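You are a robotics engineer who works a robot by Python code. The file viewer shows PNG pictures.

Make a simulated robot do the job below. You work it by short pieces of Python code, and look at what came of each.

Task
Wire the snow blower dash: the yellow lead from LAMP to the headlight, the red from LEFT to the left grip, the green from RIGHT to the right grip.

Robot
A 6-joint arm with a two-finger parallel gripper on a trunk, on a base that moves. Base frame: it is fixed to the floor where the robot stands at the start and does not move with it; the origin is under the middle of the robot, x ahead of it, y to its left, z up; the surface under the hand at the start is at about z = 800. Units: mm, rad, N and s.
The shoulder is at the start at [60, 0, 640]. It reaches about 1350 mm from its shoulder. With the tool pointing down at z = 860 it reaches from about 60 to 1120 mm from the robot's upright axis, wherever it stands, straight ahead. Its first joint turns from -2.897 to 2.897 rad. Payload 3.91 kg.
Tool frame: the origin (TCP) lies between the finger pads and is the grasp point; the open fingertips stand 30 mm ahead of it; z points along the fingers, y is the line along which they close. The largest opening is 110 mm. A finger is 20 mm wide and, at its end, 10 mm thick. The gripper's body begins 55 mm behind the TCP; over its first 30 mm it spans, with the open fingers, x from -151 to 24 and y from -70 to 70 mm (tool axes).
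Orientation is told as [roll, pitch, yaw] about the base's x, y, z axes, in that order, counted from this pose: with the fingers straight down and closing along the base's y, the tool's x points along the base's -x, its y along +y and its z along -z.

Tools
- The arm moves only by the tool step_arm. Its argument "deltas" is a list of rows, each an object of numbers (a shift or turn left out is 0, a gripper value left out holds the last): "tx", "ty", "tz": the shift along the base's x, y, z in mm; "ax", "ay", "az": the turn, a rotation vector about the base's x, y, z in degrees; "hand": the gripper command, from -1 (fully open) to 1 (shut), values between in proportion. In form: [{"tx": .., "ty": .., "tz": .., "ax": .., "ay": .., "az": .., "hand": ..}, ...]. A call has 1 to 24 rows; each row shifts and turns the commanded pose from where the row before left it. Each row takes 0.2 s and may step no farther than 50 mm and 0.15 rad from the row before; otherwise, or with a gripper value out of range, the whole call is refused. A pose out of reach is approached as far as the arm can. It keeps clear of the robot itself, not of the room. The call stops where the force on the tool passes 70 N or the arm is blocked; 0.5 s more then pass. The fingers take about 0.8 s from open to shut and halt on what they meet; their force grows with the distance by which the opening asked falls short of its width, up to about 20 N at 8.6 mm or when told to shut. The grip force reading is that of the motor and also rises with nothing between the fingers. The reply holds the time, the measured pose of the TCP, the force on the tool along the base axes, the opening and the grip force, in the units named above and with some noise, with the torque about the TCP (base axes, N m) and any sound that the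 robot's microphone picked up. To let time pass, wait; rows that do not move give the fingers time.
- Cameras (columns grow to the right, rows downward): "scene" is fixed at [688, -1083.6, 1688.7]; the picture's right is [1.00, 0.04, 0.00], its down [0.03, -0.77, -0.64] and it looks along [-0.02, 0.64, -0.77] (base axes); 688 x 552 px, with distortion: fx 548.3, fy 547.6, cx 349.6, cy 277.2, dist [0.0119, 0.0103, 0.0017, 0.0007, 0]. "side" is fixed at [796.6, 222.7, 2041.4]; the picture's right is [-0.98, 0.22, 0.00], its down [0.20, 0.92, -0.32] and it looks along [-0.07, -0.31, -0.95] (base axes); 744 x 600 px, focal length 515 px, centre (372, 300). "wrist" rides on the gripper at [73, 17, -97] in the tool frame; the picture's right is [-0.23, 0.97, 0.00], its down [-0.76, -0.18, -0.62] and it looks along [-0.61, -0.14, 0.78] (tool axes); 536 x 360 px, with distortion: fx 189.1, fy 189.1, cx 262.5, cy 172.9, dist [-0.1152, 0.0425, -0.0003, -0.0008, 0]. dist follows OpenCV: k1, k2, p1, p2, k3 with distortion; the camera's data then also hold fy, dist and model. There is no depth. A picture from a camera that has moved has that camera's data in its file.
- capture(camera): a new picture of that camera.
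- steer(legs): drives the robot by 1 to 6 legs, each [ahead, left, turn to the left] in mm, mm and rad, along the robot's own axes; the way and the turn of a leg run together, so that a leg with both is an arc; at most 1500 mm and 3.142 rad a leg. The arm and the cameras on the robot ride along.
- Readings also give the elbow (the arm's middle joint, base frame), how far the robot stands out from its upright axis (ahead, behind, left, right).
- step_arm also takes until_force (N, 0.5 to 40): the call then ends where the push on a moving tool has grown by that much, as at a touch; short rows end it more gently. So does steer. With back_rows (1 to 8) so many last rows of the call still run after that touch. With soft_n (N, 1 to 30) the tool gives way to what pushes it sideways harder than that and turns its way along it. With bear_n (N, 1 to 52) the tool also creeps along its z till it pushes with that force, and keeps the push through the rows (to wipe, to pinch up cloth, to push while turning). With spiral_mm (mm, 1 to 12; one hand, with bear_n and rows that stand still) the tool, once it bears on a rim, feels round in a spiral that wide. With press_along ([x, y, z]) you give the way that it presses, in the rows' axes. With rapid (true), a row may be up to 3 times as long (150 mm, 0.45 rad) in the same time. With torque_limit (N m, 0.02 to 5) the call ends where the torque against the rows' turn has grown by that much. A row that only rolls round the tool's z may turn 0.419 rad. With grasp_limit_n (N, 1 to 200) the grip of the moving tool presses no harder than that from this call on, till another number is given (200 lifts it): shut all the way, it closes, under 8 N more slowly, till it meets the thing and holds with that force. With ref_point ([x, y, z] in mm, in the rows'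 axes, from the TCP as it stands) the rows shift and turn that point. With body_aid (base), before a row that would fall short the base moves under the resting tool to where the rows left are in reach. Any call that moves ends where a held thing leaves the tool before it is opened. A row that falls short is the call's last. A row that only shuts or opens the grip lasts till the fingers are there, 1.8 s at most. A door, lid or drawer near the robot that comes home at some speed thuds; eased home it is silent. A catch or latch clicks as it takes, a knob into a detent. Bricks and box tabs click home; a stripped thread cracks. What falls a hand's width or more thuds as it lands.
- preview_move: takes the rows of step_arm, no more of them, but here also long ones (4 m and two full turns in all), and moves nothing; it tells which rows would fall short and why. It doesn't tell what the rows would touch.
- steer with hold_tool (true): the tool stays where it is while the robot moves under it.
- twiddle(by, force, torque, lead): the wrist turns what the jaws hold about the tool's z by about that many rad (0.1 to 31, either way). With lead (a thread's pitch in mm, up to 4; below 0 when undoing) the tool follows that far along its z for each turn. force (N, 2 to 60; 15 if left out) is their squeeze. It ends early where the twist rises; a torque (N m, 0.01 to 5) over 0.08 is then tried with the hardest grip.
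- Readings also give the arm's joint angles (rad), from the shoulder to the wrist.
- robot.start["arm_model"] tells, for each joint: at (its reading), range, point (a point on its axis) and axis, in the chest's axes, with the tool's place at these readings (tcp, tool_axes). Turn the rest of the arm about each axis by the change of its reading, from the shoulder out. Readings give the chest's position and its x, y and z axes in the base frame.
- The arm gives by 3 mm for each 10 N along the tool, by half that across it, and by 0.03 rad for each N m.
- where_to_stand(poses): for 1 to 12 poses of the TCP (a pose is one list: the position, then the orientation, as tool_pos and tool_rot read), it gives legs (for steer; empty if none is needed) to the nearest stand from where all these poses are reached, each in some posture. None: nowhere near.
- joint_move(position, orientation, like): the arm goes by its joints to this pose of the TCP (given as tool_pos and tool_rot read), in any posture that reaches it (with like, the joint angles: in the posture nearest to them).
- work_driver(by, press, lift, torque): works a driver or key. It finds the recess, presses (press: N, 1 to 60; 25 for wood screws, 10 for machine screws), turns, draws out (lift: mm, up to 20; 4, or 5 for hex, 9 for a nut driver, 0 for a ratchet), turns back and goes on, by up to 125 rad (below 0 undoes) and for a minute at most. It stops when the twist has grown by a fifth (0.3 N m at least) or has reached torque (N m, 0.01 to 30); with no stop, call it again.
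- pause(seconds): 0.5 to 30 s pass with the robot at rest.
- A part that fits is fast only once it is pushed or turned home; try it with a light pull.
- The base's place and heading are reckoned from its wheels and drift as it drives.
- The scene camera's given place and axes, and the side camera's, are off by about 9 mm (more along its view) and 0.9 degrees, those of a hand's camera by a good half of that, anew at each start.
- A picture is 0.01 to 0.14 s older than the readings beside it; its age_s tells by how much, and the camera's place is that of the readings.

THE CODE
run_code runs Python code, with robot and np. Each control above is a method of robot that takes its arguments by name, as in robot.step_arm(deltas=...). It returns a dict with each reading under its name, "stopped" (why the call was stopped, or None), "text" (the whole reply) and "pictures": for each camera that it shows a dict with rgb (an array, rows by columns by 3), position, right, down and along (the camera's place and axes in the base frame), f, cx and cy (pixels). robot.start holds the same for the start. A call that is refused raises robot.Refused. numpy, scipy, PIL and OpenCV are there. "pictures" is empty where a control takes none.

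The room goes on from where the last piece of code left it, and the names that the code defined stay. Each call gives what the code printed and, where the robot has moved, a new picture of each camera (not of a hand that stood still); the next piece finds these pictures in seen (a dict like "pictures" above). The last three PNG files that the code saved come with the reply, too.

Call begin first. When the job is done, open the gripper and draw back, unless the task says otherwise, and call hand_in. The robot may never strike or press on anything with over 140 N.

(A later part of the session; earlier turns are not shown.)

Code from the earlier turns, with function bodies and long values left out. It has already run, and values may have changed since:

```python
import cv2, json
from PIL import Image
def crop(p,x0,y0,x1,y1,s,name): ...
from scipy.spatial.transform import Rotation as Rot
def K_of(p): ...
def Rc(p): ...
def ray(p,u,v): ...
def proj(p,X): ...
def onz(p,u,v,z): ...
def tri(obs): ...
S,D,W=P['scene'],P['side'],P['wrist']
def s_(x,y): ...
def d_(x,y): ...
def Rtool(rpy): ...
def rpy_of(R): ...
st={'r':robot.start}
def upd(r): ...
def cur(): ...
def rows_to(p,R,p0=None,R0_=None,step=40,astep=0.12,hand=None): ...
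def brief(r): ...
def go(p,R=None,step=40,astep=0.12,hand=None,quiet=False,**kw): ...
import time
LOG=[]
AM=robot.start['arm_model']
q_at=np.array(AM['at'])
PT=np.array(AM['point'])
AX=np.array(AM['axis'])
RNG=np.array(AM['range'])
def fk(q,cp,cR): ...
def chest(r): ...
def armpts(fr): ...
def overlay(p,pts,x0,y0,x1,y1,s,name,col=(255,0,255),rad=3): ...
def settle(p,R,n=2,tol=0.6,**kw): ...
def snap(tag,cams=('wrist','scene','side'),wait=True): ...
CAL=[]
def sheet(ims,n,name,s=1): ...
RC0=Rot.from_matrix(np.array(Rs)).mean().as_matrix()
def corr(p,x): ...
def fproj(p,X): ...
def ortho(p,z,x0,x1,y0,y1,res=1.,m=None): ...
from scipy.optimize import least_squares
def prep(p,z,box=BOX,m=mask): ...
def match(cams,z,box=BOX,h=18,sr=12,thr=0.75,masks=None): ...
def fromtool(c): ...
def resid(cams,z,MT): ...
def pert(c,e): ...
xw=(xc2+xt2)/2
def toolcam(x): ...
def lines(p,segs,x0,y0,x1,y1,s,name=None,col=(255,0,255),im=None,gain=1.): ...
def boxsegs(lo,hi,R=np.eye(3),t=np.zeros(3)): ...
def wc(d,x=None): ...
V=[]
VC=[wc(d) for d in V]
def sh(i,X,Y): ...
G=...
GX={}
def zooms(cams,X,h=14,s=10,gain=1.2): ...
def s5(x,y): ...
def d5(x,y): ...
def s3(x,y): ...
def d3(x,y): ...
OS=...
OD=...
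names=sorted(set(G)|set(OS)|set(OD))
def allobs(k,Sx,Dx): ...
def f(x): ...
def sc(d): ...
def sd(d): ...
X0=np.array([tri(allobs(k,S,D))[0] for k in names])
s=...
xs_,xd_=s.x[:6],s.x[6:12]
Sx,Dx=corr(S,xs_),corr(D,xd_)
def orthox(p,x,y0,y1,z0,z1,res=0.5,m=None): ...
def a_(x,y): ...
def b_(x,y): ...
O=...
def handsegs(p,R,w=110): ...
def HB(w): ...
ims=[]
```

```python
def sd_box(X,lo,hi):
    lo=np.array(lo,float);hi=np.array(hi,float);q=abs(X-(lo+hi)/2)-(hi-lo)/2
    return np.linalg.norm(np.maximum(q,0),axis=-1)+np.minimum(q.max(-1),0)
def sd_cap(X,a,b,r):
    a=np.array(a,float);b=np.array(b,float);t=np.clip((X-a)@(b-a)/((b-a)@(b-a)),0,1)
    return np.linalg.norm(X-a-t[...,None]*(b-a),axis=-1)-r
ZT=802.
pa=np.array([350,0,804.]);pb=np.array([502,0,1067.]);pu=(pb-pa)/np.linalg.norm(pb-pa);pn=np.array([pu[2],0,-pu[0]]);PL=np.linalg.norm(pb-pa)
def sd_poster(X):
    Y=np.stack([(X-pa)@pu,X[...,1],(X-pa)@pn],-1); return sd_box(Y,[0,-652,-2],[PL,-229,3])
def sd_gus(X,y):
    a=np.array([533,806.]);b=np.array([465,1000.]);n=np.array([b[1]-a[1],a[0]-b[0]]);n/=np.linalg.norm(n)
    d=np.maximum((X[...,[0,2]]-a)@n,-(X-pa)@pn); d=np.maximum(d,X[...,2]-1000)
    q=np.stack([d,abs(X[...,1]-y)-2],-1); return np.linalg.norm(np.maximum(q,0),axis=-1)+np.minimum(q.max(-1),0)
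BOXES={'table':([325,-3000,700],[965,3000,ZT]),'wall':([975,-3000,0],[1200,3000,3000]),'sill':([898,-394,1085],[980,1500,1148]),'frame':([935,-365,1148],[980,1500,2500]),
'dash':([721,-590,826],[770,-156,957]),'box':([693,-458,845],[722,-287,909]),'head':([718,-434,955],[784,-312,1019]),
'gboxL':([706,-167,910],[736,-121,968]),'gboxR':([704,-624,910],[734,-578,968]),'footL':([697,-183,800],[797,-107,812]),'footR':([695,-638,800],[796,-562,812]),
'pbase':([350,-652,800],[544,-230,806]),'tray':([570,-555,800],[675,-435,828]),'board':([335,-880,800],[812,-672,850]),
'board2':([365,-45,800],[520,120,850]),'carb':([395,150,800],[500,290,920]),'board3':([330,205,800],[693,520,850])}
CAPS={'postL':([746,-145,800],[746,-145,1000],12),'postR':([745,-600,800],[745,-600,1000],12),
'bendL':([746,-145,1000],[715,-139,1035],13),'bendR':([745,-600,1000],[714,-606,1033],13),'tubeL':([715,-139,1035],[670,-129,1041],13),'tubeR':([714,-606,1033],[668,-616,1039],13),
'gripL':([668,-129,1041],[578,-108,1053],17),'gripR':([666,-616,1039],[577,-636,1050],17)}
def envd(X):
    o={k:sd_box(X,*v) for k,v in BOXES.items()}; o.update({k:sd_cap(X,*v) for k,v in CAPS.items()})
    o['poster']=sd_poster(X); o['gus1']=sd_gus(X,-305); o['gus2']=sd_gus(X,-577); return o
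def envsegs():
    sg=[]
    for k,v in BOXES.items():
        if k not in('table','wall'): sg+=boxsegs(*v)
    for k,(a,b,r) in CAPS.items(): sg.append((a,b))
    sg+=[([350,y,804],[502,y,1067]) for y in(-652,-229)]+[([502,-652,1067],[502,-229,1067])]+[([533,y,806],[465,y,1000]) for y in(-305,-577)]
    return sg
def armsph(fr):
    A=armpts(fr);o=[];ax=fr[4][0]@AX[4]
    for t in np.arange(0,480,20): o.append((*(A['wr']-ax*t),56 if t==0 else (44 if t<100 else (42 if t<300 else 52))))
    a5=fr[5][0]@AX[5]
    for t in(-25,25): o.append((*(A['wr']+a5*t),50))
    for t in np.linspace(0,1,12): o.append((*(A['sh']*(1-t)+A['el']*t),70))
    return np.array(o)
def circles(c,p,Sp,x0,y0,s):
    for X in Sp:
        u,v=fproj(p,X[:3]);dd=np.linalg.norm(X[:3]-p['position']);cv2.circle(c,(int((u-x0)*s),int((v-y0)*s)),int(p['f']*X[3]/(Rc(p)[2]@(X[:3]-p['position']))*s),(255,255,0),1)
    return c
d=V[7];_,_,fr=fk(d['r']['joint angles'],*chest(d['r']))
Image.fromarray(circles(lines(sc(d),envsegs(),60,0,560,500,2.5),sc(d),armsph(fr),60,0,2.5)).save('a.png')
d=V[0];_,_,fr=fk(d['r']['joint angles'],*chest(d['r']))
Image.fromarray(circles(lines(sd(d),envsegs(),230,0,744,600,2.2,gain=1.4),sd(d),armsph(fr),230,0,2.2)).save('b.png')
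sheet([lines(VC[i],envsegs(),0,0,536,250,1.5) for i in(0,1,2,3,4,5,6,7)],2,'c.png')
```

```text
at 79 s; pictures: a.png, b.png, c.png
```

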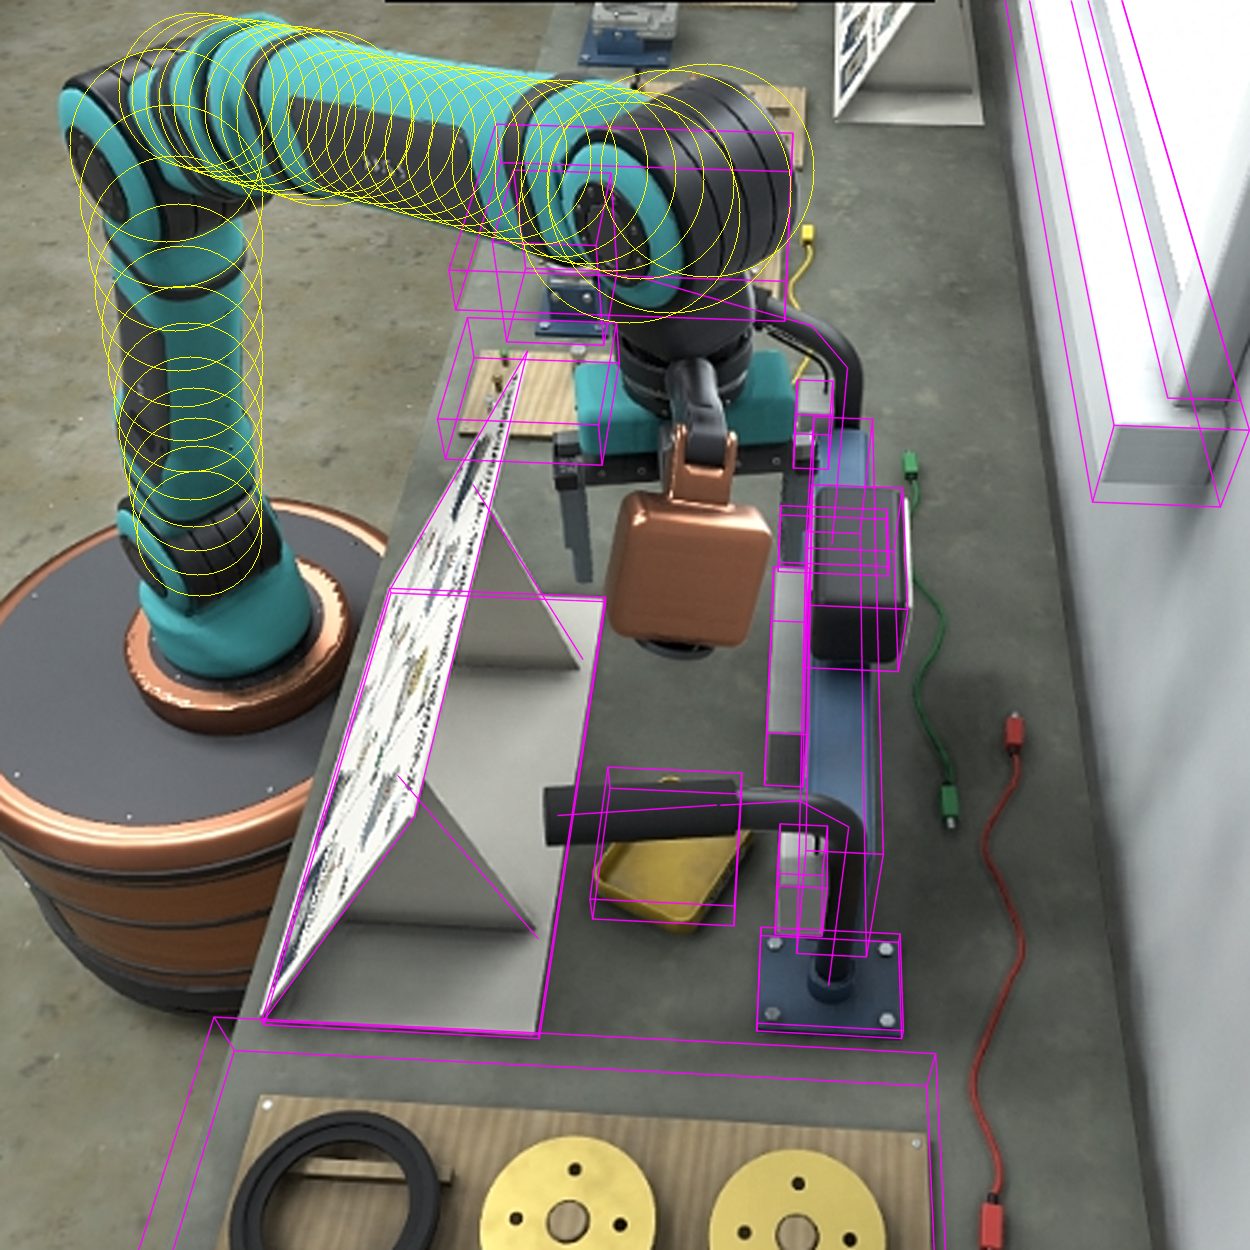

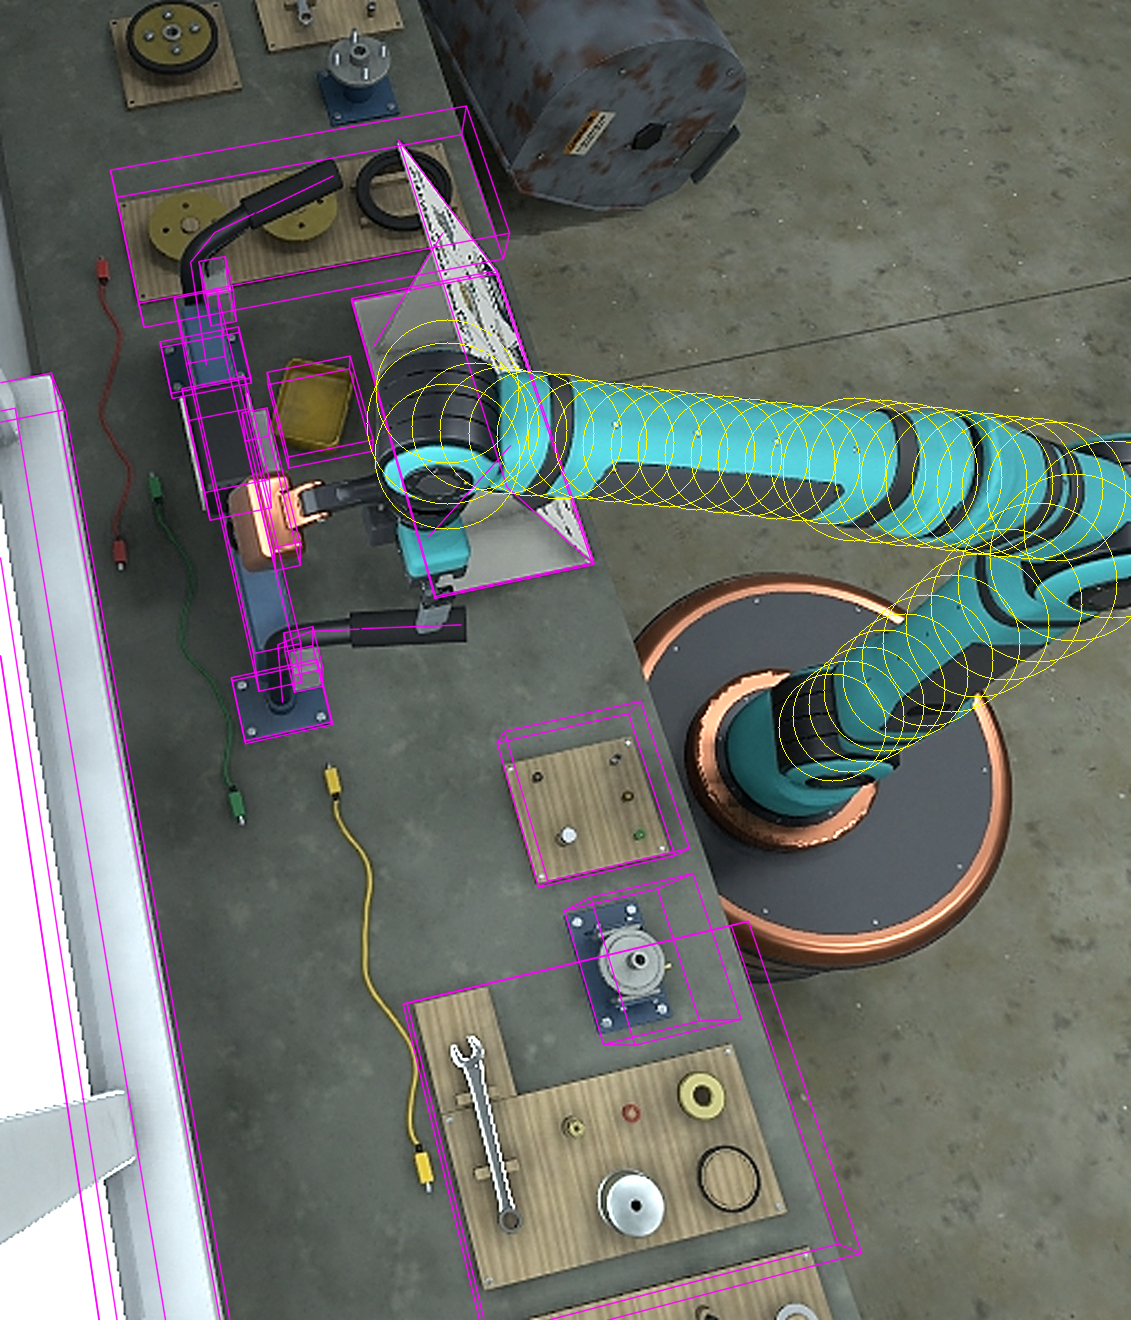

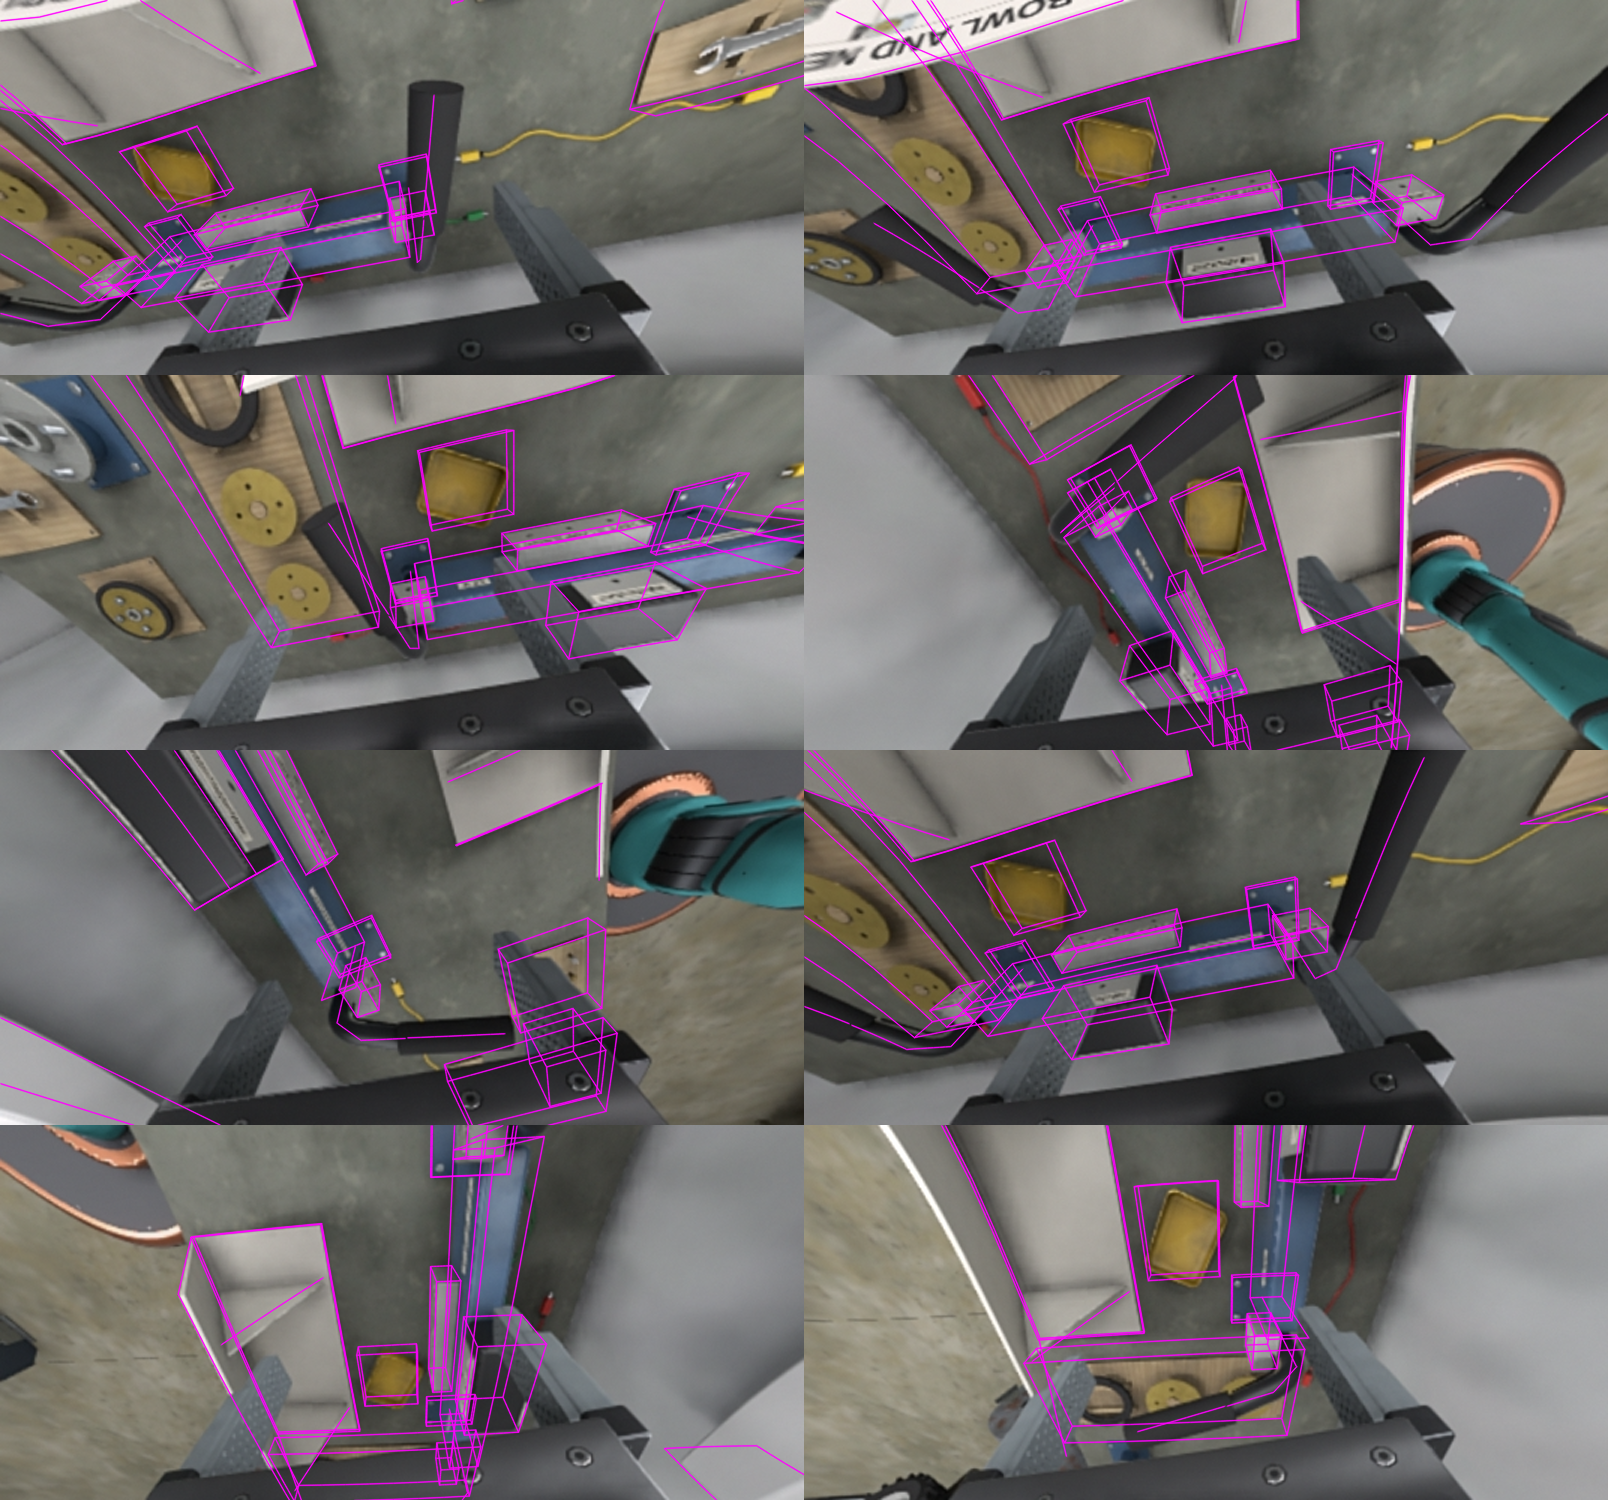

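```python
BOXES['dash']=([721,-586,826],[769,-159,954]);BOXES['tray']=([572,-565,800],[680,-445,826]);BOXES['board']=([335,-865,800],[808,-692,850])
BOXES['board3']=([330,205,800],[693,520,830]); BOXES['carb']=([395,150,800],[500,270,920])
def envd(X):
    o={k:sd_box(X,*v) for k,v in BOXES.items()}; o.update({k:sd_cap(X,*v) for k,v in CAPS.items()})
    o['poster']=sd_poster(X); o['gus1']=sd_gus(X,-315); o['gus2']=sd_gus(X,-571); return o
def boxpts(lo,hi,st_=9,R=np.eye(3),t=np.zeros(3)):
    g=[np.linspace(a,b,max(2,int(np.ceil((b-a)/st_))+1)) for a,b in zip(lo,hi)]
    X=np.stack(np.meshgrid(*g,indexing='ij'),-1).reshape(-1,3)
    X=X[((X==np.array(lo))|(X==np.array(hi))).any(1)]; return X@R.T+t
def cylpts(r,z0,z1):
    return np.array([(r*np.cos(a),r*np.sin(a),z) for a in np.arange(0,6.28,0.3) for z in np.arange(z0,z1+1,10)])
_HP={}
def handpts(w):
    w=int(round(w))
    if w not in _HP:
        parts={'finger':np.vstack([boxpts([-10,w/2,5],[10,w/2+10,30],6),boxpts([-10,-w/2-10,5],[10,-w/2,30],6),boxpts([-10,w/2,-55],[10,w/2+15,5]),boxpts([-10,-w/2-15,-55],[10,-w/2,5])]),
        'body':np.vstack([boxpts([-24,-60,-100],[24,60,-55]),boxpts([-46,-25,-100],[-24,25,-62]),cylpts(36,-170,-100)]),
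        'copper':np.vstack([boxpts([-152,-39,-122],[-106,39,-53]),boxpts([-115,-15,-142],[-30,15,-112])]),
        'cam':np.vstack([boxpts([64,5,-122],[96,36,-92],6),boxpts([30,0,-128],[70,25,-105])])}
        _HP[w]=(np.vstack(list(parts.values())),np.concatenate([[k]*len(v) for k,v in parts.items()]))
    return _HP[w]
def basepose(b):
    Rb=Rot.from_euler('z',b[2]).as_matrix(); return np.array([b[0],b[1],0])+Rb@[59,1,639.3],Rb
IDX=[0,1,3,4,5,6]
def fkq(q,cp,cR):
    R=cR;t=cp;fr=[];J=[]
    for i in range(7):
        if i!=2:
            a=AX[i]/np.linalg.norm(AX[i]);th=q[i]-q_at[i];K=np.array([[0,-a[2],a[1]],[a[2],0,-a[0]],[-a[1],a[0],0]]);Ri=np.eye(3)+np.sin(th)*K+(1-np.cos(th))*K@K
            J.append((R@a,R@PT[i]+t)); t=t+R@(PT[i]-Ri@PT[i]); R=R@Ri
        fr.append((R,t))
    return R@np.array(AM['tcp'])+t,R@TA,fr,J
TA=Rot.from_matrix(np.array(AM['tool_axes']).T).as_matrix()
def ik(p,R,b,q0=None):
    cp,cR=basepose(b)
    if q0 is None:
        w=cR.T@(p-R[:,2]*205-cp); q=np.array([-np.arctan2(w[1],w[0]),0.2,0,1.4,0,1.3,0.])
        _,Rq,_,_=fkq(q,cp,cR); M=Rq.T@R; q[6]=np.arctan2(M[1,0]-M[0,1],M[0,0]+M[1,1])
    else: q=np.array(q0,float)
    for it in range(60):
        pp,Rq,fr,J=fkq(q,cp,cR); e=np.r_[p-pp,300*Rot.from_matrix(R@Rq.T).as_rotvec()]
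        if np.linalg.norm(e)<0.05: break
        Jm=np.array([np.r_[np.cross(a,pp-o),300*a] for a,o in J]).T
        dq=Jm.T@np.linalg.solve(Jm@Jm.T+25*np.eye(6),e); dq*=min(1,0.4/abs(dq).max()); q[IDX]+=dq
    if q0 is None: q[6]=(q[6]+np.pi)%(2*np.pi)-np.pi
    ok=np.linalg.norm(e)<1 and (q[IDX]>=RNG[IDX,0]+.02).all() and (q[IDX]<=RNG[IDX,1]-.02).all()
    return q,ok,fr
def clear(p,R,w,fr=None,skip=()):
    X,nm=handpts(w); X=X@R.T+p; rad=np.zeros(len(X))
    if fr is not None:
        Sp=armsph(fr); X=np.vstack([X,Sp[:,:3]]); rad=np.r_[rad,Sp[:,3]]; nm=np.r_[nm,['arm']*len(Sp)]
    out=[]
    for k,dd in envd(X).items():
        dd=dd-rad
        for part in('finger','body','copper','cam','arm'):
            m=nm==part
            if m.any() and (part,k) not in skip and (part,'*') not in skip: out.append((round(float(dd[m].min()),1),part,k))
    return sorted(out)
def Rins(s,th,ph,yaw=0):
    th=np.radians(th);z=np.array([np.sin(th),0,-np.cos(th)]);x=s*np.array([np.cos(th),0,np.sin(th)])
    return Rot.from_euler('z',yaw).as_matrix()@Rot.from_euler('x',ph,degrees=True).as_matrix()@np.array([x,np.cross(z,x),z]).T
SK={'LEFT':[695,-317,867.],'LAMP':[694.5,-373,868.],'RIGHT':[694,-428,869.],'HEAD':[718,-373,980.],'GL':[707,-144,932.],'GR':[705,-601,933.]}
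SK={k:np.array(v) for k,v in SK.items()}
def evalins(k,s,th,ph,b,g=22):
    R=Rins(s,th,ph); res=[];q=None
    for back,w in((18,24),(36,15)):
        p=SK[k]-[back,0,0]-R[:,2]*g; q,ok,fr=ik(p,R,b,q)
        if not ok: return (-999,'ik',''),q
        res+=clear(p,R,w,fr,skip=[('finger',n) for n in('box','head','gboxL','gboxR','dash')])[:1]
    return min(res),q
t0=time.time()
for k in('LAMP',):
    for b in([3,0,0],[3,200,0],[3,-370,0]):
        print(k,b)
        for s,ths in((1,(10,15,20,25,30)),(-1,(20,30,40,50))):
            for th in ths: print(s,th,[evalins(k,s,th,ph,b)[0] for ph in(-30,-15,0,15,30)])
print(time.time()-t0)
```

```text
LAMP [3, 0, 0]
1 10 [(-23.7, 'cam', 'head'), (-26.1, 'cam', 'head'), (-23.0, 'cam', 'head'), (-23.0, 'cam', 'head'), (1.6, 'arm', 'poster')]
1 15 [(-18.7, 'cam', 'head'), (-19.3, 'cam', 'head'), (-16.6, 'cam', 'head'), (-21.2, 'cam', 'head'), (-7.4, 'arm', 'poster')]
1 20 [(-21.6, 'arm', 'poster'), (-9.7, 'cam', 'head'), (-9.7, 'cam', 'head'), (-9.7, 'cam', 'head'), (-18.2, 'arm', 'poster')]
1 25 [(-32.6, 'arm', 'poster'), (-17.9, 'arm', 'poster'), (-11.9, 'arm', 'poster'), (-16.7, 'arm', 'poster'), (-32.5, 'arm', 'poster')]
1 30 [(-43.8, 'arm', 'poster'), (-31.3, 'arm', 'poster'), (-26.1, 'arm', 'poster'), (-31.1, 'arm', 'poster'), (-41.6, 'arm', 'poster')]
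-1 20 [(-29.9, 'copper', 'head'), (-29.9, 'copper', 'head'), (-27.8, 'copper', 'head'), (-29.9, 'copper', 'head'), (-29.9, 'copper', 'head')]
-1 30 [(-43.9, 'arm', 'poster'), (-31.2, 'arm', 'poster'), (-26.0, 'arm', 'poster'), (-31.0, 'arm', 'poster'), (-41.5, 'arm', 'poster')]
-1 40 [(-44.2, 'arm', 'poster'), (-41.0, 'arm', 'poster'), (-42.7, 'arm', 'poster'), (-39.2, 'arm', 'poster'), (-44.6, 'arm', 'poster')]
-1 50 [(-45.0, 'arm', 'poster'), (-45.0, 'arm', 'poster'), (-47.5, 'arm', 'poster'), (-45.0, 'arm', 'poster'), (-41.2, 'arm', 'poster')]
LAMP [3, 200, 0]
1 10 [(-23.7, 'cam', 'head'), (-26.1, 'cam', 'head'), (-23.0, 'cam', 'head'), (-23.0, 'cam', 'head'), (-10.8, 'arm', 'poster')]
1 15 [(-18.7, 'cam', 'head'), (-19.3, 'cam', 'head'), (-16.6, 'cam', 'head'), (-21.2, 'cam', 'head'), (-16.0, 'arm', 'poster')]
1 20 [(-14.9, 'arm', 'poster'), (-9.7, 'cam', 'head'), (-9.7, 'cam', 'head'), (-9.7, 'cam', 'head'), (-24.5, 'arm', 'poster')]
1 25 [(-29.2, 'arm', 'poster'), (-17.2, 'arm', 'poster'), (-12.6, 'arm', 'poster'), (-19.1, 'arm', 'poster'), (-34.9, 'arm', 'poster')]
1 30 [(-41.5, 'arm', 'poster'), (-31.5, 'arm', 'poster'), (-26.6, 'arm', 'poster'), (-32.5, 'arm', 'poster'), (-46.1, 'arm', 'poster')]
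-1 20 [(-29.9, 'copper', 'head'), (-29.9, 'copper', 'head'), (-27.8, 'copper', 'head'), (-29.9, 'copper', 'head'), (-29.9, 'copper', 'head')]
-1 30 [(-41.4, 'arm', 'poster'), (-31.4, 'arm', 'poster'), (-26.5, 'arm', 'poster'), (-32.4, 'arm', 'poster'), (-46.1, 'arm', 'poster')]
-1 40 [(-43.6, 'arm', 'poster'), (-42.8, 'arm', 'poster'), (-41.8, 'arm', 'poster'), (-46.4, 'arm', 'poster'), (-43.4, 'arm', 'poster')]
-1 50 [(-40.3, 'arm', 'poster'), (-46.0, 'arm', 'poster'), (-47.5, 'arm', 'poster'), (-46.1, 'arm', 'poster'), (-43.9, 'arm', 'poster')]
LAMP [3, -370, 0]
1 10 [(-23.7, 'cam', 'head'), (-26.1, 'cam', 'head'), (-999, 'ik', ''), (-23.0, 'cam', 'head'), (-0.2, 'arm', 'poster')]
1 15 [(-18.7, 'cam', 'head'), (-19.3, 'cam', 'head'), (-999, 'ik', ''), (-21.2, 'cam', 'head'), (-10.7, 'arm', 'poster')]
1 20 [(-24.4, 'arm', 'poster'), (-9.7, 'cam', 'head'), (-999, 'ik', ''), (-9.7, 'cam', 'head'), (-24.3, 'arm', 'poster')]
1 25 [(-36.6, 'arm', 'poster'), (-21.1, 'arm', 'poster'), (-999, 'ik', ''), (-21.1, 'arm', 'poster'), (-36.5, 'arm', 'poster')]
1 30 [(-38.7, 'arm', 'poster'), (-34.9, 'arm', 'poster'), (-999, 'ik', ''), (-34.9, 'arm', 'poster'), (-38.7, 'arm', 'poster')]
-1 20 [(-29.9, 'copper', 'head'), (-29.9, 'copper', 'head'), (-27.8, 'copper', 'head'), (-29.9, 'copper', 'head'), (-29.9, 'copper', 'head')]
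-1 30 [(-38.7, 'arm', 'poster'), (-34.8, 'arm', 'poster'), (-29.6, 'arm', 'poster'), (-34.7, 'arm', 'poster'), (-38.8, 'arm', 'poster')]
-1 40 [(-40.0, 'arm', 'poster'), (-46.5, 'arm', 'poster'), (-45.2, 'arm', 'poster'), (-46.4, 'arm', 'poster'), (-40.0, 'arm', 'poster')]
-1 50 [(-45.5, 'arm', 'poster'), (-45.0, 'arm', 'poster'), (-47.5, 'arm', 'poster'), (-45.0, 'arm', 'poster'), (-45.5, 'arm', 'poster')]
5.188902854919434
at 79 s; pictures: none, as the robot has not moved
```

```python
t0=time.time()
RES={}
for k in SK:
    out=[]
    b=[3,0,0]
    for s,ths in((1,(-10,0,5,10,15,20,27)),(-1,(0,15,30,45))):
        for th in ths:
            for ph in((-40,-30,-20,-10,0,10,20,25,30,35,40) if k not in('GL','GR') else (-90,-75,-60,-45,-30,30,45,60,75,90)):
                e,q=evalins(k,s,th,ph,b); out.append((e,s,th,ph,q))
    out.sort(key=lambda o:-o[0][0]); RES[k]=out
    print(k)
    for o in out[:10]: print('  ',o[:4],o[4].round(2))
print(time.time()-t0)
```

```text
LEFT
   ((1.9, 'cam', 'head'), 1, 5, -20) [ 0.39  0.09  0.    1.84 -0.34  1.02  2.88]
   ((1.8, 'copper', 'gus1'), 1, 10, -20) [ 0.41  0.06  0.    1.88 -0.31  0.92  2.86]
   ((0.2, 'cam', 'head'), 1, 0, -20) [ 0.38  0.12  0.    1.8  -0.36  1.12  2.9 ]
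   ((-2.0, 'copper', 'gus1'), 1, 15, -20) [ 0.42  0.04  0.    1.91 -0.27  0.82  2.82]
   ((-6.1, 'cam', 'head'), 1, -10, -20) [ 0.36  0.18  0.    1.73 -0.4   1.3   2.93]
   ((-7.3, 'arm', 'poster'), 1, 20, -20) [ 0.44  0.01  0.    1.95 -0.22  0.73  2.77]
   ((-7.5, 'copper', 'head'), -1, 15, -20) [ 0.42  0.04  0.    1.91 -0.27  0.83 -0.32]
   ((-8.8, 'cam', 'head'), 1, 20, -10) [0.49 0.03 0.   1.91 0.02 0.81 2.6 ]
   ((-10.1, 'copper', 'head'), -1, 0, -20) [ 0.38  0.12  0.    1.8  -0.36  1.12 -0.24]
   ((-10.2, 'cam', 'head'), 1, 20, 0) [0.55 0.06 0.   1.87 0.22 0.92 2.49]
LAMP
   ((1.6, 'arm', 'poster'), 1, 10, 30) [0.71 0.28 0.   1.62 0.51 1.47 2.36]
   ((-0.8, 'cam', 'dash'), 1, 5, 30) [0.7  0.31 0.   1.59 0.45 1.54 2.39]
   ((-1.2, 'cam', 'head'), 1, 15, 25) [0.71 0.23 0.   1.68 0.51 1.34 2.34]
   ((-3.9, 'cam', 'head'), 1, 10, 25) [0.7  0.26 0.   1.64 0.45 1.41 2.37]
   ((-5.3, 'cam', 'dash'), 1, 0, 30) [0.68 0.33 0.   1.55 0.4  1.61 2.4 ]
   ((-5.5, 'arm', 'poster'), 1, 10, 35) [0.73 0.3  0.   1.61 0.56 1.53 2.35]
   ((-6.1, 'cam', 'head'), 1, 5, 25) [0.68 0.28 0.   1.6  0.39 1.48 2.4 ]
   ((-7.4, 'arm', 'poster'), 1, 15, 30) [0.73 0.26 0.   1.67 0.57 1.4  2.33]
   ((-8.3, 'cam', 'head'), 1, 0, 25) [0.66 0.31 0.   1.56 0.34 1.55 2.42]
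   ((-8.4, 'cam', 'head'), 1, 20, 20) [0.71 0.19 0.   1.73 0.52 1.21 2.31]
RIGHT
   ((17.8, 'cam', 'head'), 1, 10, 10) [0.7  0.25 0.   1.61 0.26 1.26 2.38]
   ((16.8, 'cam', 'head'), 1, 5, 10) [0.68 0.28 0.   1.58 0.19 1.34 2.42]
   ((14.6, 'cam', 'dash'), 1, 5, 20) [0.72 0.32 0.   1.53 0.32 1.46 2.38]
   ((13.1, 'arm', 'poster'), 1, 10, 20) [0.73 0.3  0.   1.57 0.38 1.39 2.35]
   ((12.4, 'arm', 'poster'), 1, 15, 10) [0.71 0.23 0.   1.65 0.32 1.19 2.34]
   ((9.8, 'cam', 'dash'), 1, 0, 20) [0.7  0.35 0.   1.49 0.26 1.54 2.4 ]
   ((9.1, 'body', 'head'), 1, 0, 10) [0.66 0.3  0.   1.54 0.14 1.41 2.45]
   ((7.8, 'cam', 'dash'), 1, 5, 25) [0.74 0.34 0.   1.51 0.38 1.53 2.36]
   ((7.3, 'arm', 'poster'), 1, 10, 25) [0.75 0.32 0.   1.55 0.44 1.46 2.34]
   ((4.4, 'arm', 'poster'), 1, 15, 20) [0.75 0.27 0.   1.61 0.44 1.32 2.31]
HEAD
   ((44.1, 'body', 'head'), -1, 15, 0) [ 0.58  0.14  0.    1.56  0.15  1.23 -0.62]
   ((36.2, 'copper', 'head'), -1, 0, 0) [ 0.54  0.23  0.    1.43 -0.    1.49 -0.54]
   ((34.9, 'body', 'head'), -1, 15, -10) [ 0.54  0.11  0.    1.6  -0.01  1.12 -0.56]
   ((34.9, 'body', 'head'), -1, 15, 10) [ 0.63  0.18  0.    1.52  0.3   1.35 -0.66]
   ((33.6, 'body', 'head'), -1, 30, -40) [ 0.45 -0.03  0.    1.88 -0.56  0.56 -0.28]
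   ((32.7, 'body', 'head'), 1, -10, 0) [ 0.51  0.29  0.    1.36 -0.09  1.65  2.63]
   ((30.1, 'cam', 'poster'), -1, 30, -30) [ 0.5  -0.02  0.    1.83 -0.24  0.64 -0.49]
   ((28.1, 'body', 'head'), -1, 0, -10) [ 0.49  0.19  0.    1.48 -0.16  1.39 -0.47]
   ((28.1, 'body', 'head'), -1, 0, 10) [ 0.59  0.26  0.    1.39  0.14  1.59 -0.59]
   ((27.4, 'body', 'head'), -1, 15, -20) [ 0.49  0.08  0.    1.66 -0.2   1.02 -0.46]
GL
   ((35.0, 'finger', 'postL'), 1, 0, -90) [-0.13  0.17  0.    2.03 -1.49  1.68 -2.51]
   ((35.0, 'finger', 'postL'), -1, 0, -90) [-0.13  0.17  0.    2.03 -1.49  1.68  0.63]
   ((34.7, 'finger', 'postL'), 1, 5, -90) [-0.14  0.14  0.    2.07 -1.54  1.61 -2.5 ]
   ((34.5, 'body', 'gripL'), 1, 0, -75) [-0.12  0.12  0.    1.97 -1.28  1.54 -2.61]
   ((34.5, 'body', 'gripL'), -1, 0, -75) [-0.12  0.12  0.    1.97 -1.28  1.54  0.53]
   ((34.3, 'finger', 'postL'), 1, -10, -90) [-0.12  0.23  0.    1.95 -1.4   1.81 -2.51]
   ((34.1, 'finger', 'postL'), 1, 10, -90) [-0.14  0.11  0.    2.11 -1.59  1.54 -2.5 ]
   ((33.5, 'finger', 'postL'), 1, 15, -90) [-0.13  0.08  0.    2.14 -1.65  1.47 -2.49]
   ((33.5, 'finger', 'postL'), -1, 15, -90) [-0.13  0.08  0.    2.14 -1.65  1.47  0.66]
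   ((33.0, 'finger', 'postL'), 1, -10, -75) [-0.11  0.18  0.    1.89 -1.2   1.69 -2.62]
GR
   ((10.5, 'body', 'gripR'), -1, 15, -45) [ 0.68  0.22  0.    1.66 -0.68  0.63 -0.37]
   ((6.8, 'copper', 'poster'), 1, 5, -45) [ 0.64  0.26  0.    1.59 -0.76  0.84  2.86]
   ((4.4, 'body', 'bendR'), 1, 0, -45) [ 0.63  0.29  0.    1.55 -0.79  0.94  2.88]
   ((4.4, 'body', 'bendR'), -1, 0, -45) [ 0.63  0.29  0.    1.55 -0.79  0.94 -0.26]
   ((2.8, 'copper', 'poster'), 1, 10, -45) [ 0.66  0.24  0.    1.63 -0.72  0.74  2.82]
   ((0.2, 'copper', 'poster'), 1, 15, -45) [ 0.68  0.22  0.    1.66 -0.68  0.63  2.78]
   ((-0.9, 'copper', 'poster'), 1, 20, -45) [ 0.7   0.2   0.    1.69 -0.61  0.53  2.71]
   ((-4.6, 'body', 'dash'), 1, -10, -45) [ 0.6   0.35  0.    1.48 -0.83  1.14  2.91]
   ((-8.0, 'arm', 'poster'), 1, 27, -45) [ 0.74  0.18  0.    1.73 -0.45  0.39  2.55]
   ((-10.2, 'body', 'gripR'), 1, 27, -30) [0.78 0.22 0.   1.63 0.   0.61 2.23]
25.715277194976807
at 79 s; pictures: none, as the robot has not moved
```

```python
tc=toolcam(xw); Rcam=Rc(tc).T; pc=tc['position']
def camsegs(p,R,lo,hi): return boxsegs(lo,hi,R@Rcam,p+R@pc)
ims=[]
vs=[(V[1],sc),(V[5],sc),(V[2],sc),(V[3],sc),(V[4],sc),(V[7],sd),(V[6],sd),(CAL[7],sd)]
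for d,fc in vs:
    p=np.array(d['r']['tool_pos']);R=Rtool(d['r']['tool_rot']);c=fc(d);u,v=fproj(c,p+R@[72,20,-108]).astype(int);v=max(v,25)
    ims.append(lines(c,camsegs(p,R,[-10,-10,-20],[10,10,-2]),u-25,v-25,u+25,v+25,8,gain=1.8))
sheet(ims,4,'a.png')
```

```text
at 79 s; pictures: a.png
```

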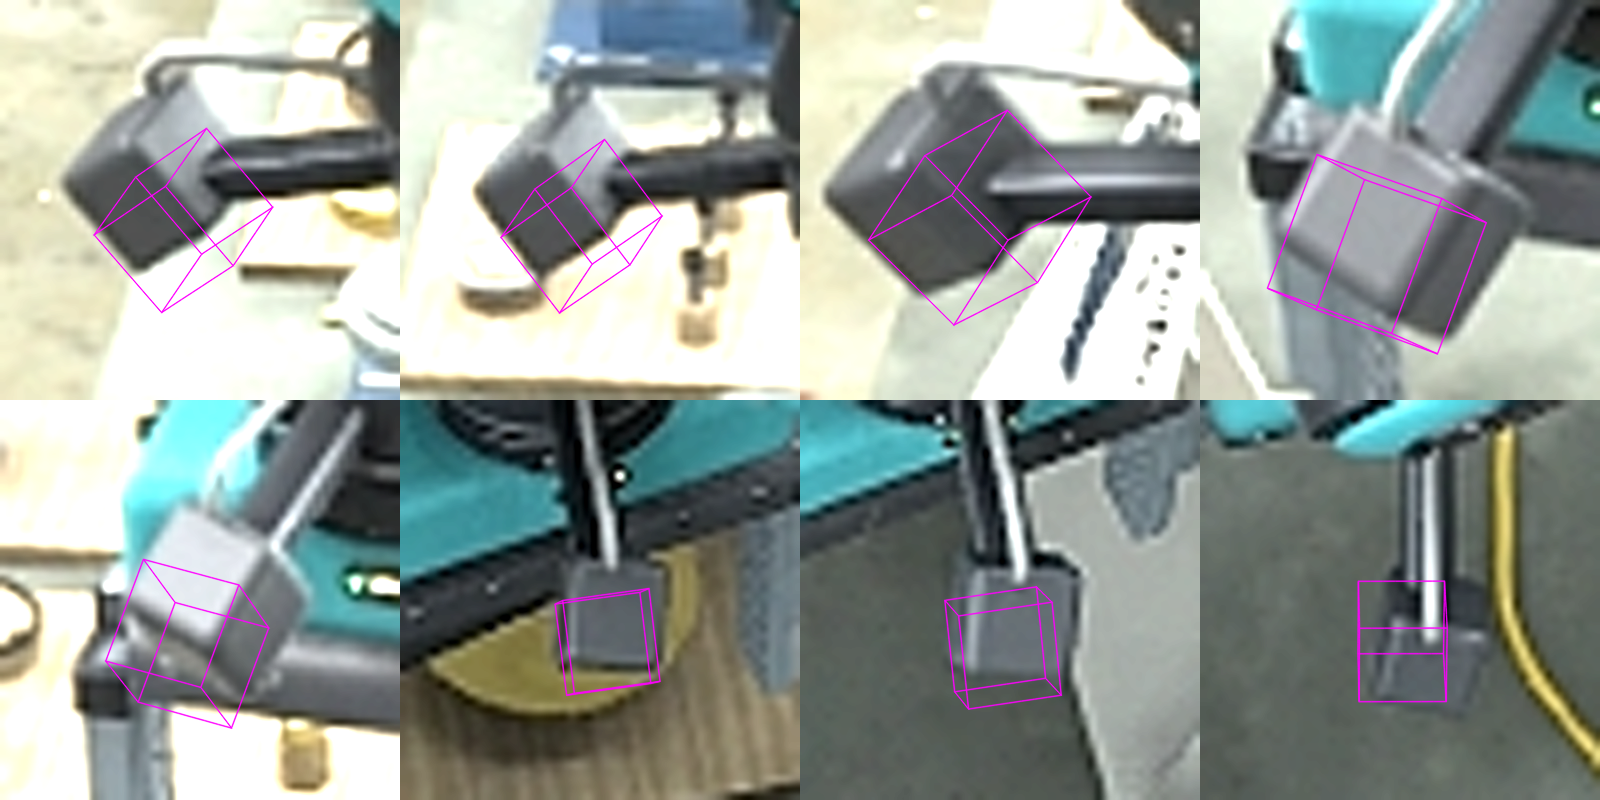

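```python
Rcam=RC0.T; pc=np.array([73.3,17.1,-96.7])
ims=[]
for d,fc in vs:
    p=np.array(d['r']['tool_pos']);R=Rtool(d['r']['tool_rot']);c=fc(d);u,v=fproj(c,p+R@[72,20,-108]).astype(int);v=max(v,25)
    ims.append(lines(c,camsegs(p,R,[-11.5,-11.5,-25],[11.5,11.5,-3]),u-25,v-25,u+25,v+25,8,gain=1.8))
sheet(ims,4,'a.png')
CP=boxpts([-11.5,-11.5,-25],[11.5,11.5,-3],5,Rcam,pc); print(CP.min(0),CP.max(0))
def handpts(w):
    w=int(round(w))
    if w not in _HP:
        parts={'finger':np.vstack([boxpts([-10,w/2,5],[10,w/2+10,30],6),boxpts([-10,-w/2-10,5],[10,-w/2,30],6),boxpts([-10,w/2,-55],[10,w/2+15,5]),boxpts([-10,-w/2-15,-55],[10,-w/2,5])]),
        'body':np.vstack([boxpts([-24,-60,-100],[24,60,-55]),boxpts([-46,-25,-100],[-24,25,-62]),cylpts(36,-170,-100)]),
        'copper':np.vstack([boxpts([-152,-39,-122],[-106,39,-53]),boxpts([-115,-15,-142],[-30,15,-112])]),
        'cam':np.vstack([CP,boxpts([30,1,-126],[72,22,-108]),boxpts([30,5,-136],[75,22,-126])])}
        _HP[w]=(np.vstack(list(parts.values())),np.concatenate([[k]*len(v) for k,v in parts.items()]))
    return _HP[w]
_HP.clear()
BASE=[3,-1,0]
def check(wps,w=None,p0=None,R0_=None,q0=None,skip=(),b=None,verbose=True,ds=12):
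    """wps: list of (p,R); returns the least clearance along the straight legs"""
    if p0 is None: p0,R0_=cur(); q0=st['r']['joint angles']
    if w is None: w=st['r']['gripper_width']
    q=np.array(q0,float); worst=(1e9,)
    for i,(p,R) in enumerate(wps):
        p=np.array(p,float); rv=Rot.from_matrix(R@R0_.T).as_rotvec(); n=int(max(1,np.ceil(np.linalg.norm(p-p0)/ds),np.ceil(np.linalg.norm(rv)/0.06))); wl=(1e9,)
        for t in np.linspace(0,1,n+1)[1:]:
            pp=p0+(p-p0)*t; RR=Rot.from_rotvec(rv*t).as_matrix()@R0_; q,ok,fr=ik(pp,RR,BASE if b is None else b,q)
            c=clear(pp,RR,w,fr,skip)[0] if ok else (-999,'ik',str(q.round(2)))
            if c[0]<wl[0]: wl=(*c,round(t,2))
        if verbose: print('leg',i,p.round(0),wl,'q',q.round(2))
        worst=min(worst,wl); p0,R0_=p,R
    return worst
R_=Rtool([0,0,0])
check([([640,-400,1150],R_),([630,-373,1150],R_),([630,-373,1000],R_),([630,-330,1000],R_),([630,-430,1000],R_)],w=60)
```

```text
[  63.748    4.281 -123.42 ] [ 99.843  33.882 -91.88 ]
leg 0 [ 640. -400. 1150.] (109.0, 'finger', 'poster', np.float64(0.04)) q [ 0.6   0.22  0.    1.16 -0.    1.76 -0.6 ]
leg 1 [ 630. -373. 1150.] (122.4, 'copper', 'sill', np.float64(0.33)) q [ 0.58  0.18  0.    1.22 -0.    1.74 -0.58]
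leg 2 [ 630. -373. 1000.] (34.0, 'copper', 'head', np.float64(1.0)) q [ 0.58  0.15  0.    1.54 -0.    1.46 -0.58]
leg 3 [ 630. -330. 1000.] (34.0, 'copper', 'head', np.float64(0.25)) q [ 0.52  0.11  0.    1.58 -0.    1.45 -0.52]
leg 4 [ 630. -430. 1000.] (34.0, 'copper', 'head', np.float64(0.11)) q [ 0.64  0.2   0.    1.46 -0.    1.47 -0.64]
at 79 s; pictures: a.png
```

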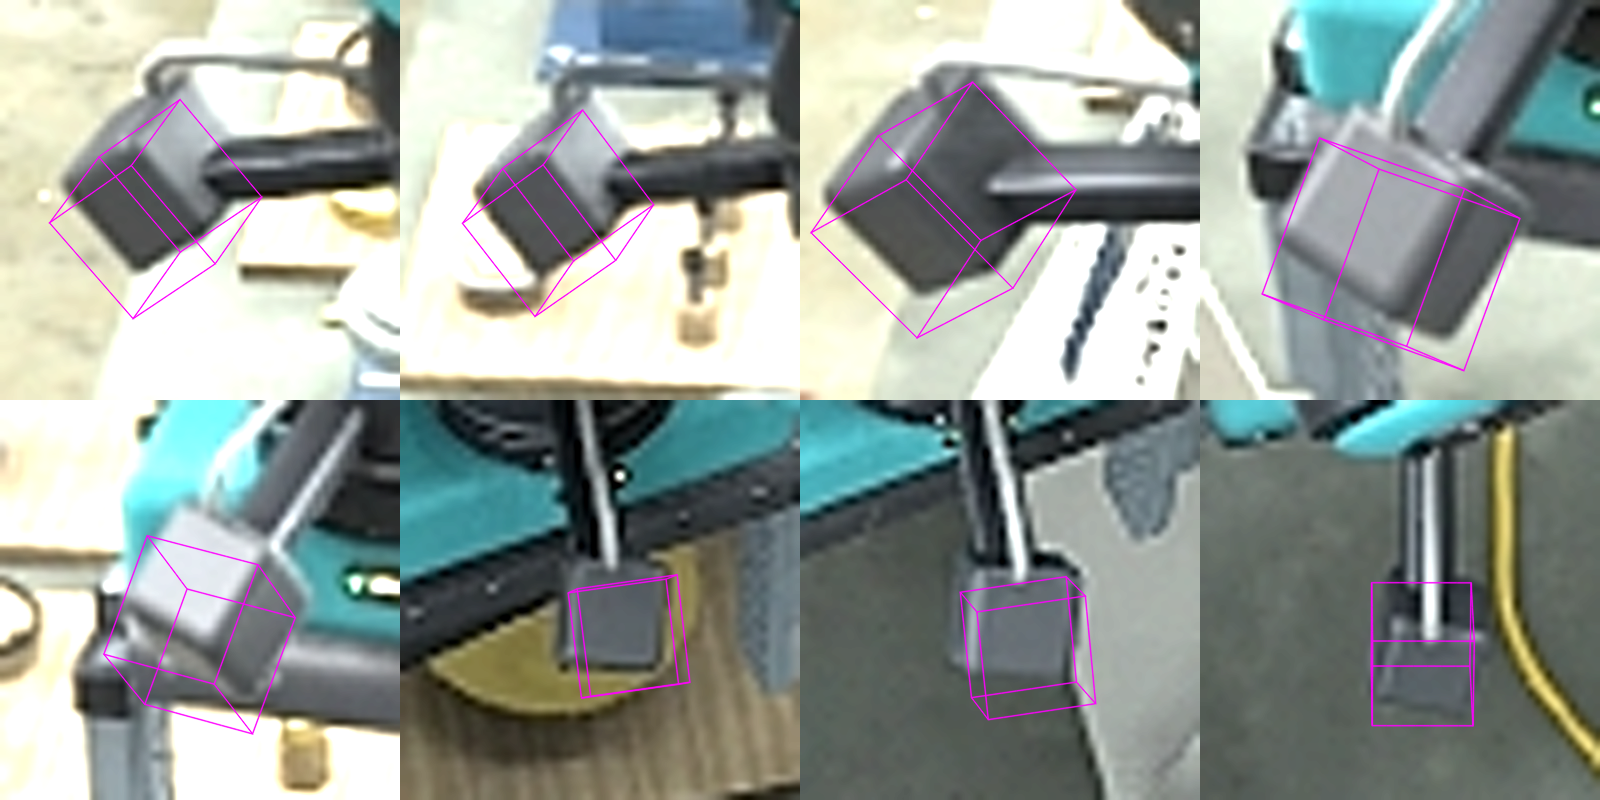

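```python
def safe(wps,minc=8,w=None,skip=(),hand=None,verbose=False,**kw):
    c=check(wps,w=w,skip=skip,verbose=verbose)
    if c[0]<minc: 
        check(wps,w=w,skip=skip); raise RuntimeError(f'too tight {c}')
    for p,R in wps:
        r=go(p,R,hand=hand,quiet=True,**kw)
        if r['stopped']: raise RuntimeError('stopped')
    print('min clearance',c); brief(r); return r
def H(w): return float(np.clip(1-2*w/110.,-1,1))
def grip(w,n=5,**kw):
    r=upd(robot.step_arm(deltas=[{'hand':H(w)}]*n,**kw)); brief(r); return r
V2=[]
safe([([640,-400,1150],R_),([630,-373,1150],R_),([630,-373,1000],R_)]); V2.append(snap('close'))
safe([([645,-373,985],Rins(-1,15,0))]); V2.append(snap('close'))
safe([([645,-290,985],Rins(-1,15,0))]); V2.append(snap('close'))
safe([([645,-470,985],Rins(-1,15,0))]); V2.append(snap('close'))
safe([([630,-470,1060],Rins(-1,25,0))]); V2.append(snap('close'))
safe([([630,-373,1060],Rins(-1,25,0))]); V2.append(snap('close'))
sheet([c['wrist']['rgb'][:240][::-1,::-1] for c in V2],2,'a.png',1.5)
```

```text
min clearance (34.0, 'copper', 'head', np.float64(1.0))
t 84.3 pos [628.6, -369.5, 1001.0] rot [-0.006, -0.001, -0.002] F [0.9, 0.2, 0.4] T [-0.01, 0.01, -0.01] w 110.2 gf 0.0 stop None {}
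min clearance (15.8, 'cam', 'poster', np.float64(1.0))
t 85.9 pos [645.4, -374.9, 985.6] rot [-0.001, -0.265, -0.003] F [-0.6, -0.2, 0.5] T [0.0, -0.01, 0.0] w 110.2 gf 0.0 stop None {}
min clearance (15.8, 'cam', 'poster', np.float64(0.88))
t 87.5 pos [644.7, -291.8, 983.3] rot [0.0, -0.26, -0.004] F [-0.4, -0.6, 0.3] T [0.02, -0.04, -0.04] w 110.2 gf 0.1 stop None {}
min clearance (15.8, 'cam', 'poster', np.float64(0.07))
t 89.5 pos [645.1, -468.8, 985.4] rot [-0.002, -0.262, 0.007] F [-0.7, -0.1, 0.4] T [-0.05, 0.01, -0.03] w 110.2 gf 0.1 stop None {}
min clearance (13.4, 'cam', 'poster', np.float64(0.14))
t 91.0 pos [630.5, -471.0, 1060.8] rot [0.007, -0.441, -0.004] F [0.0, -0.1, 0.1] T [0.04, -0.01, 0.02] w 110.2 gf 0.0 stop None {}
min clearance (40.7, 'cam', 'poster', np.float64(0.78))
t 92.7 pos [629.0, -371.6, 1060.5] rot [-0.004, -0.44, -0.001] F [0.7, -0.4, 0.0] T [0.01, 0.0, -0.01] w 110.2 gf 0.0 stop None {}
at 93 s; pictures: scene, wrist, side, a.png
```

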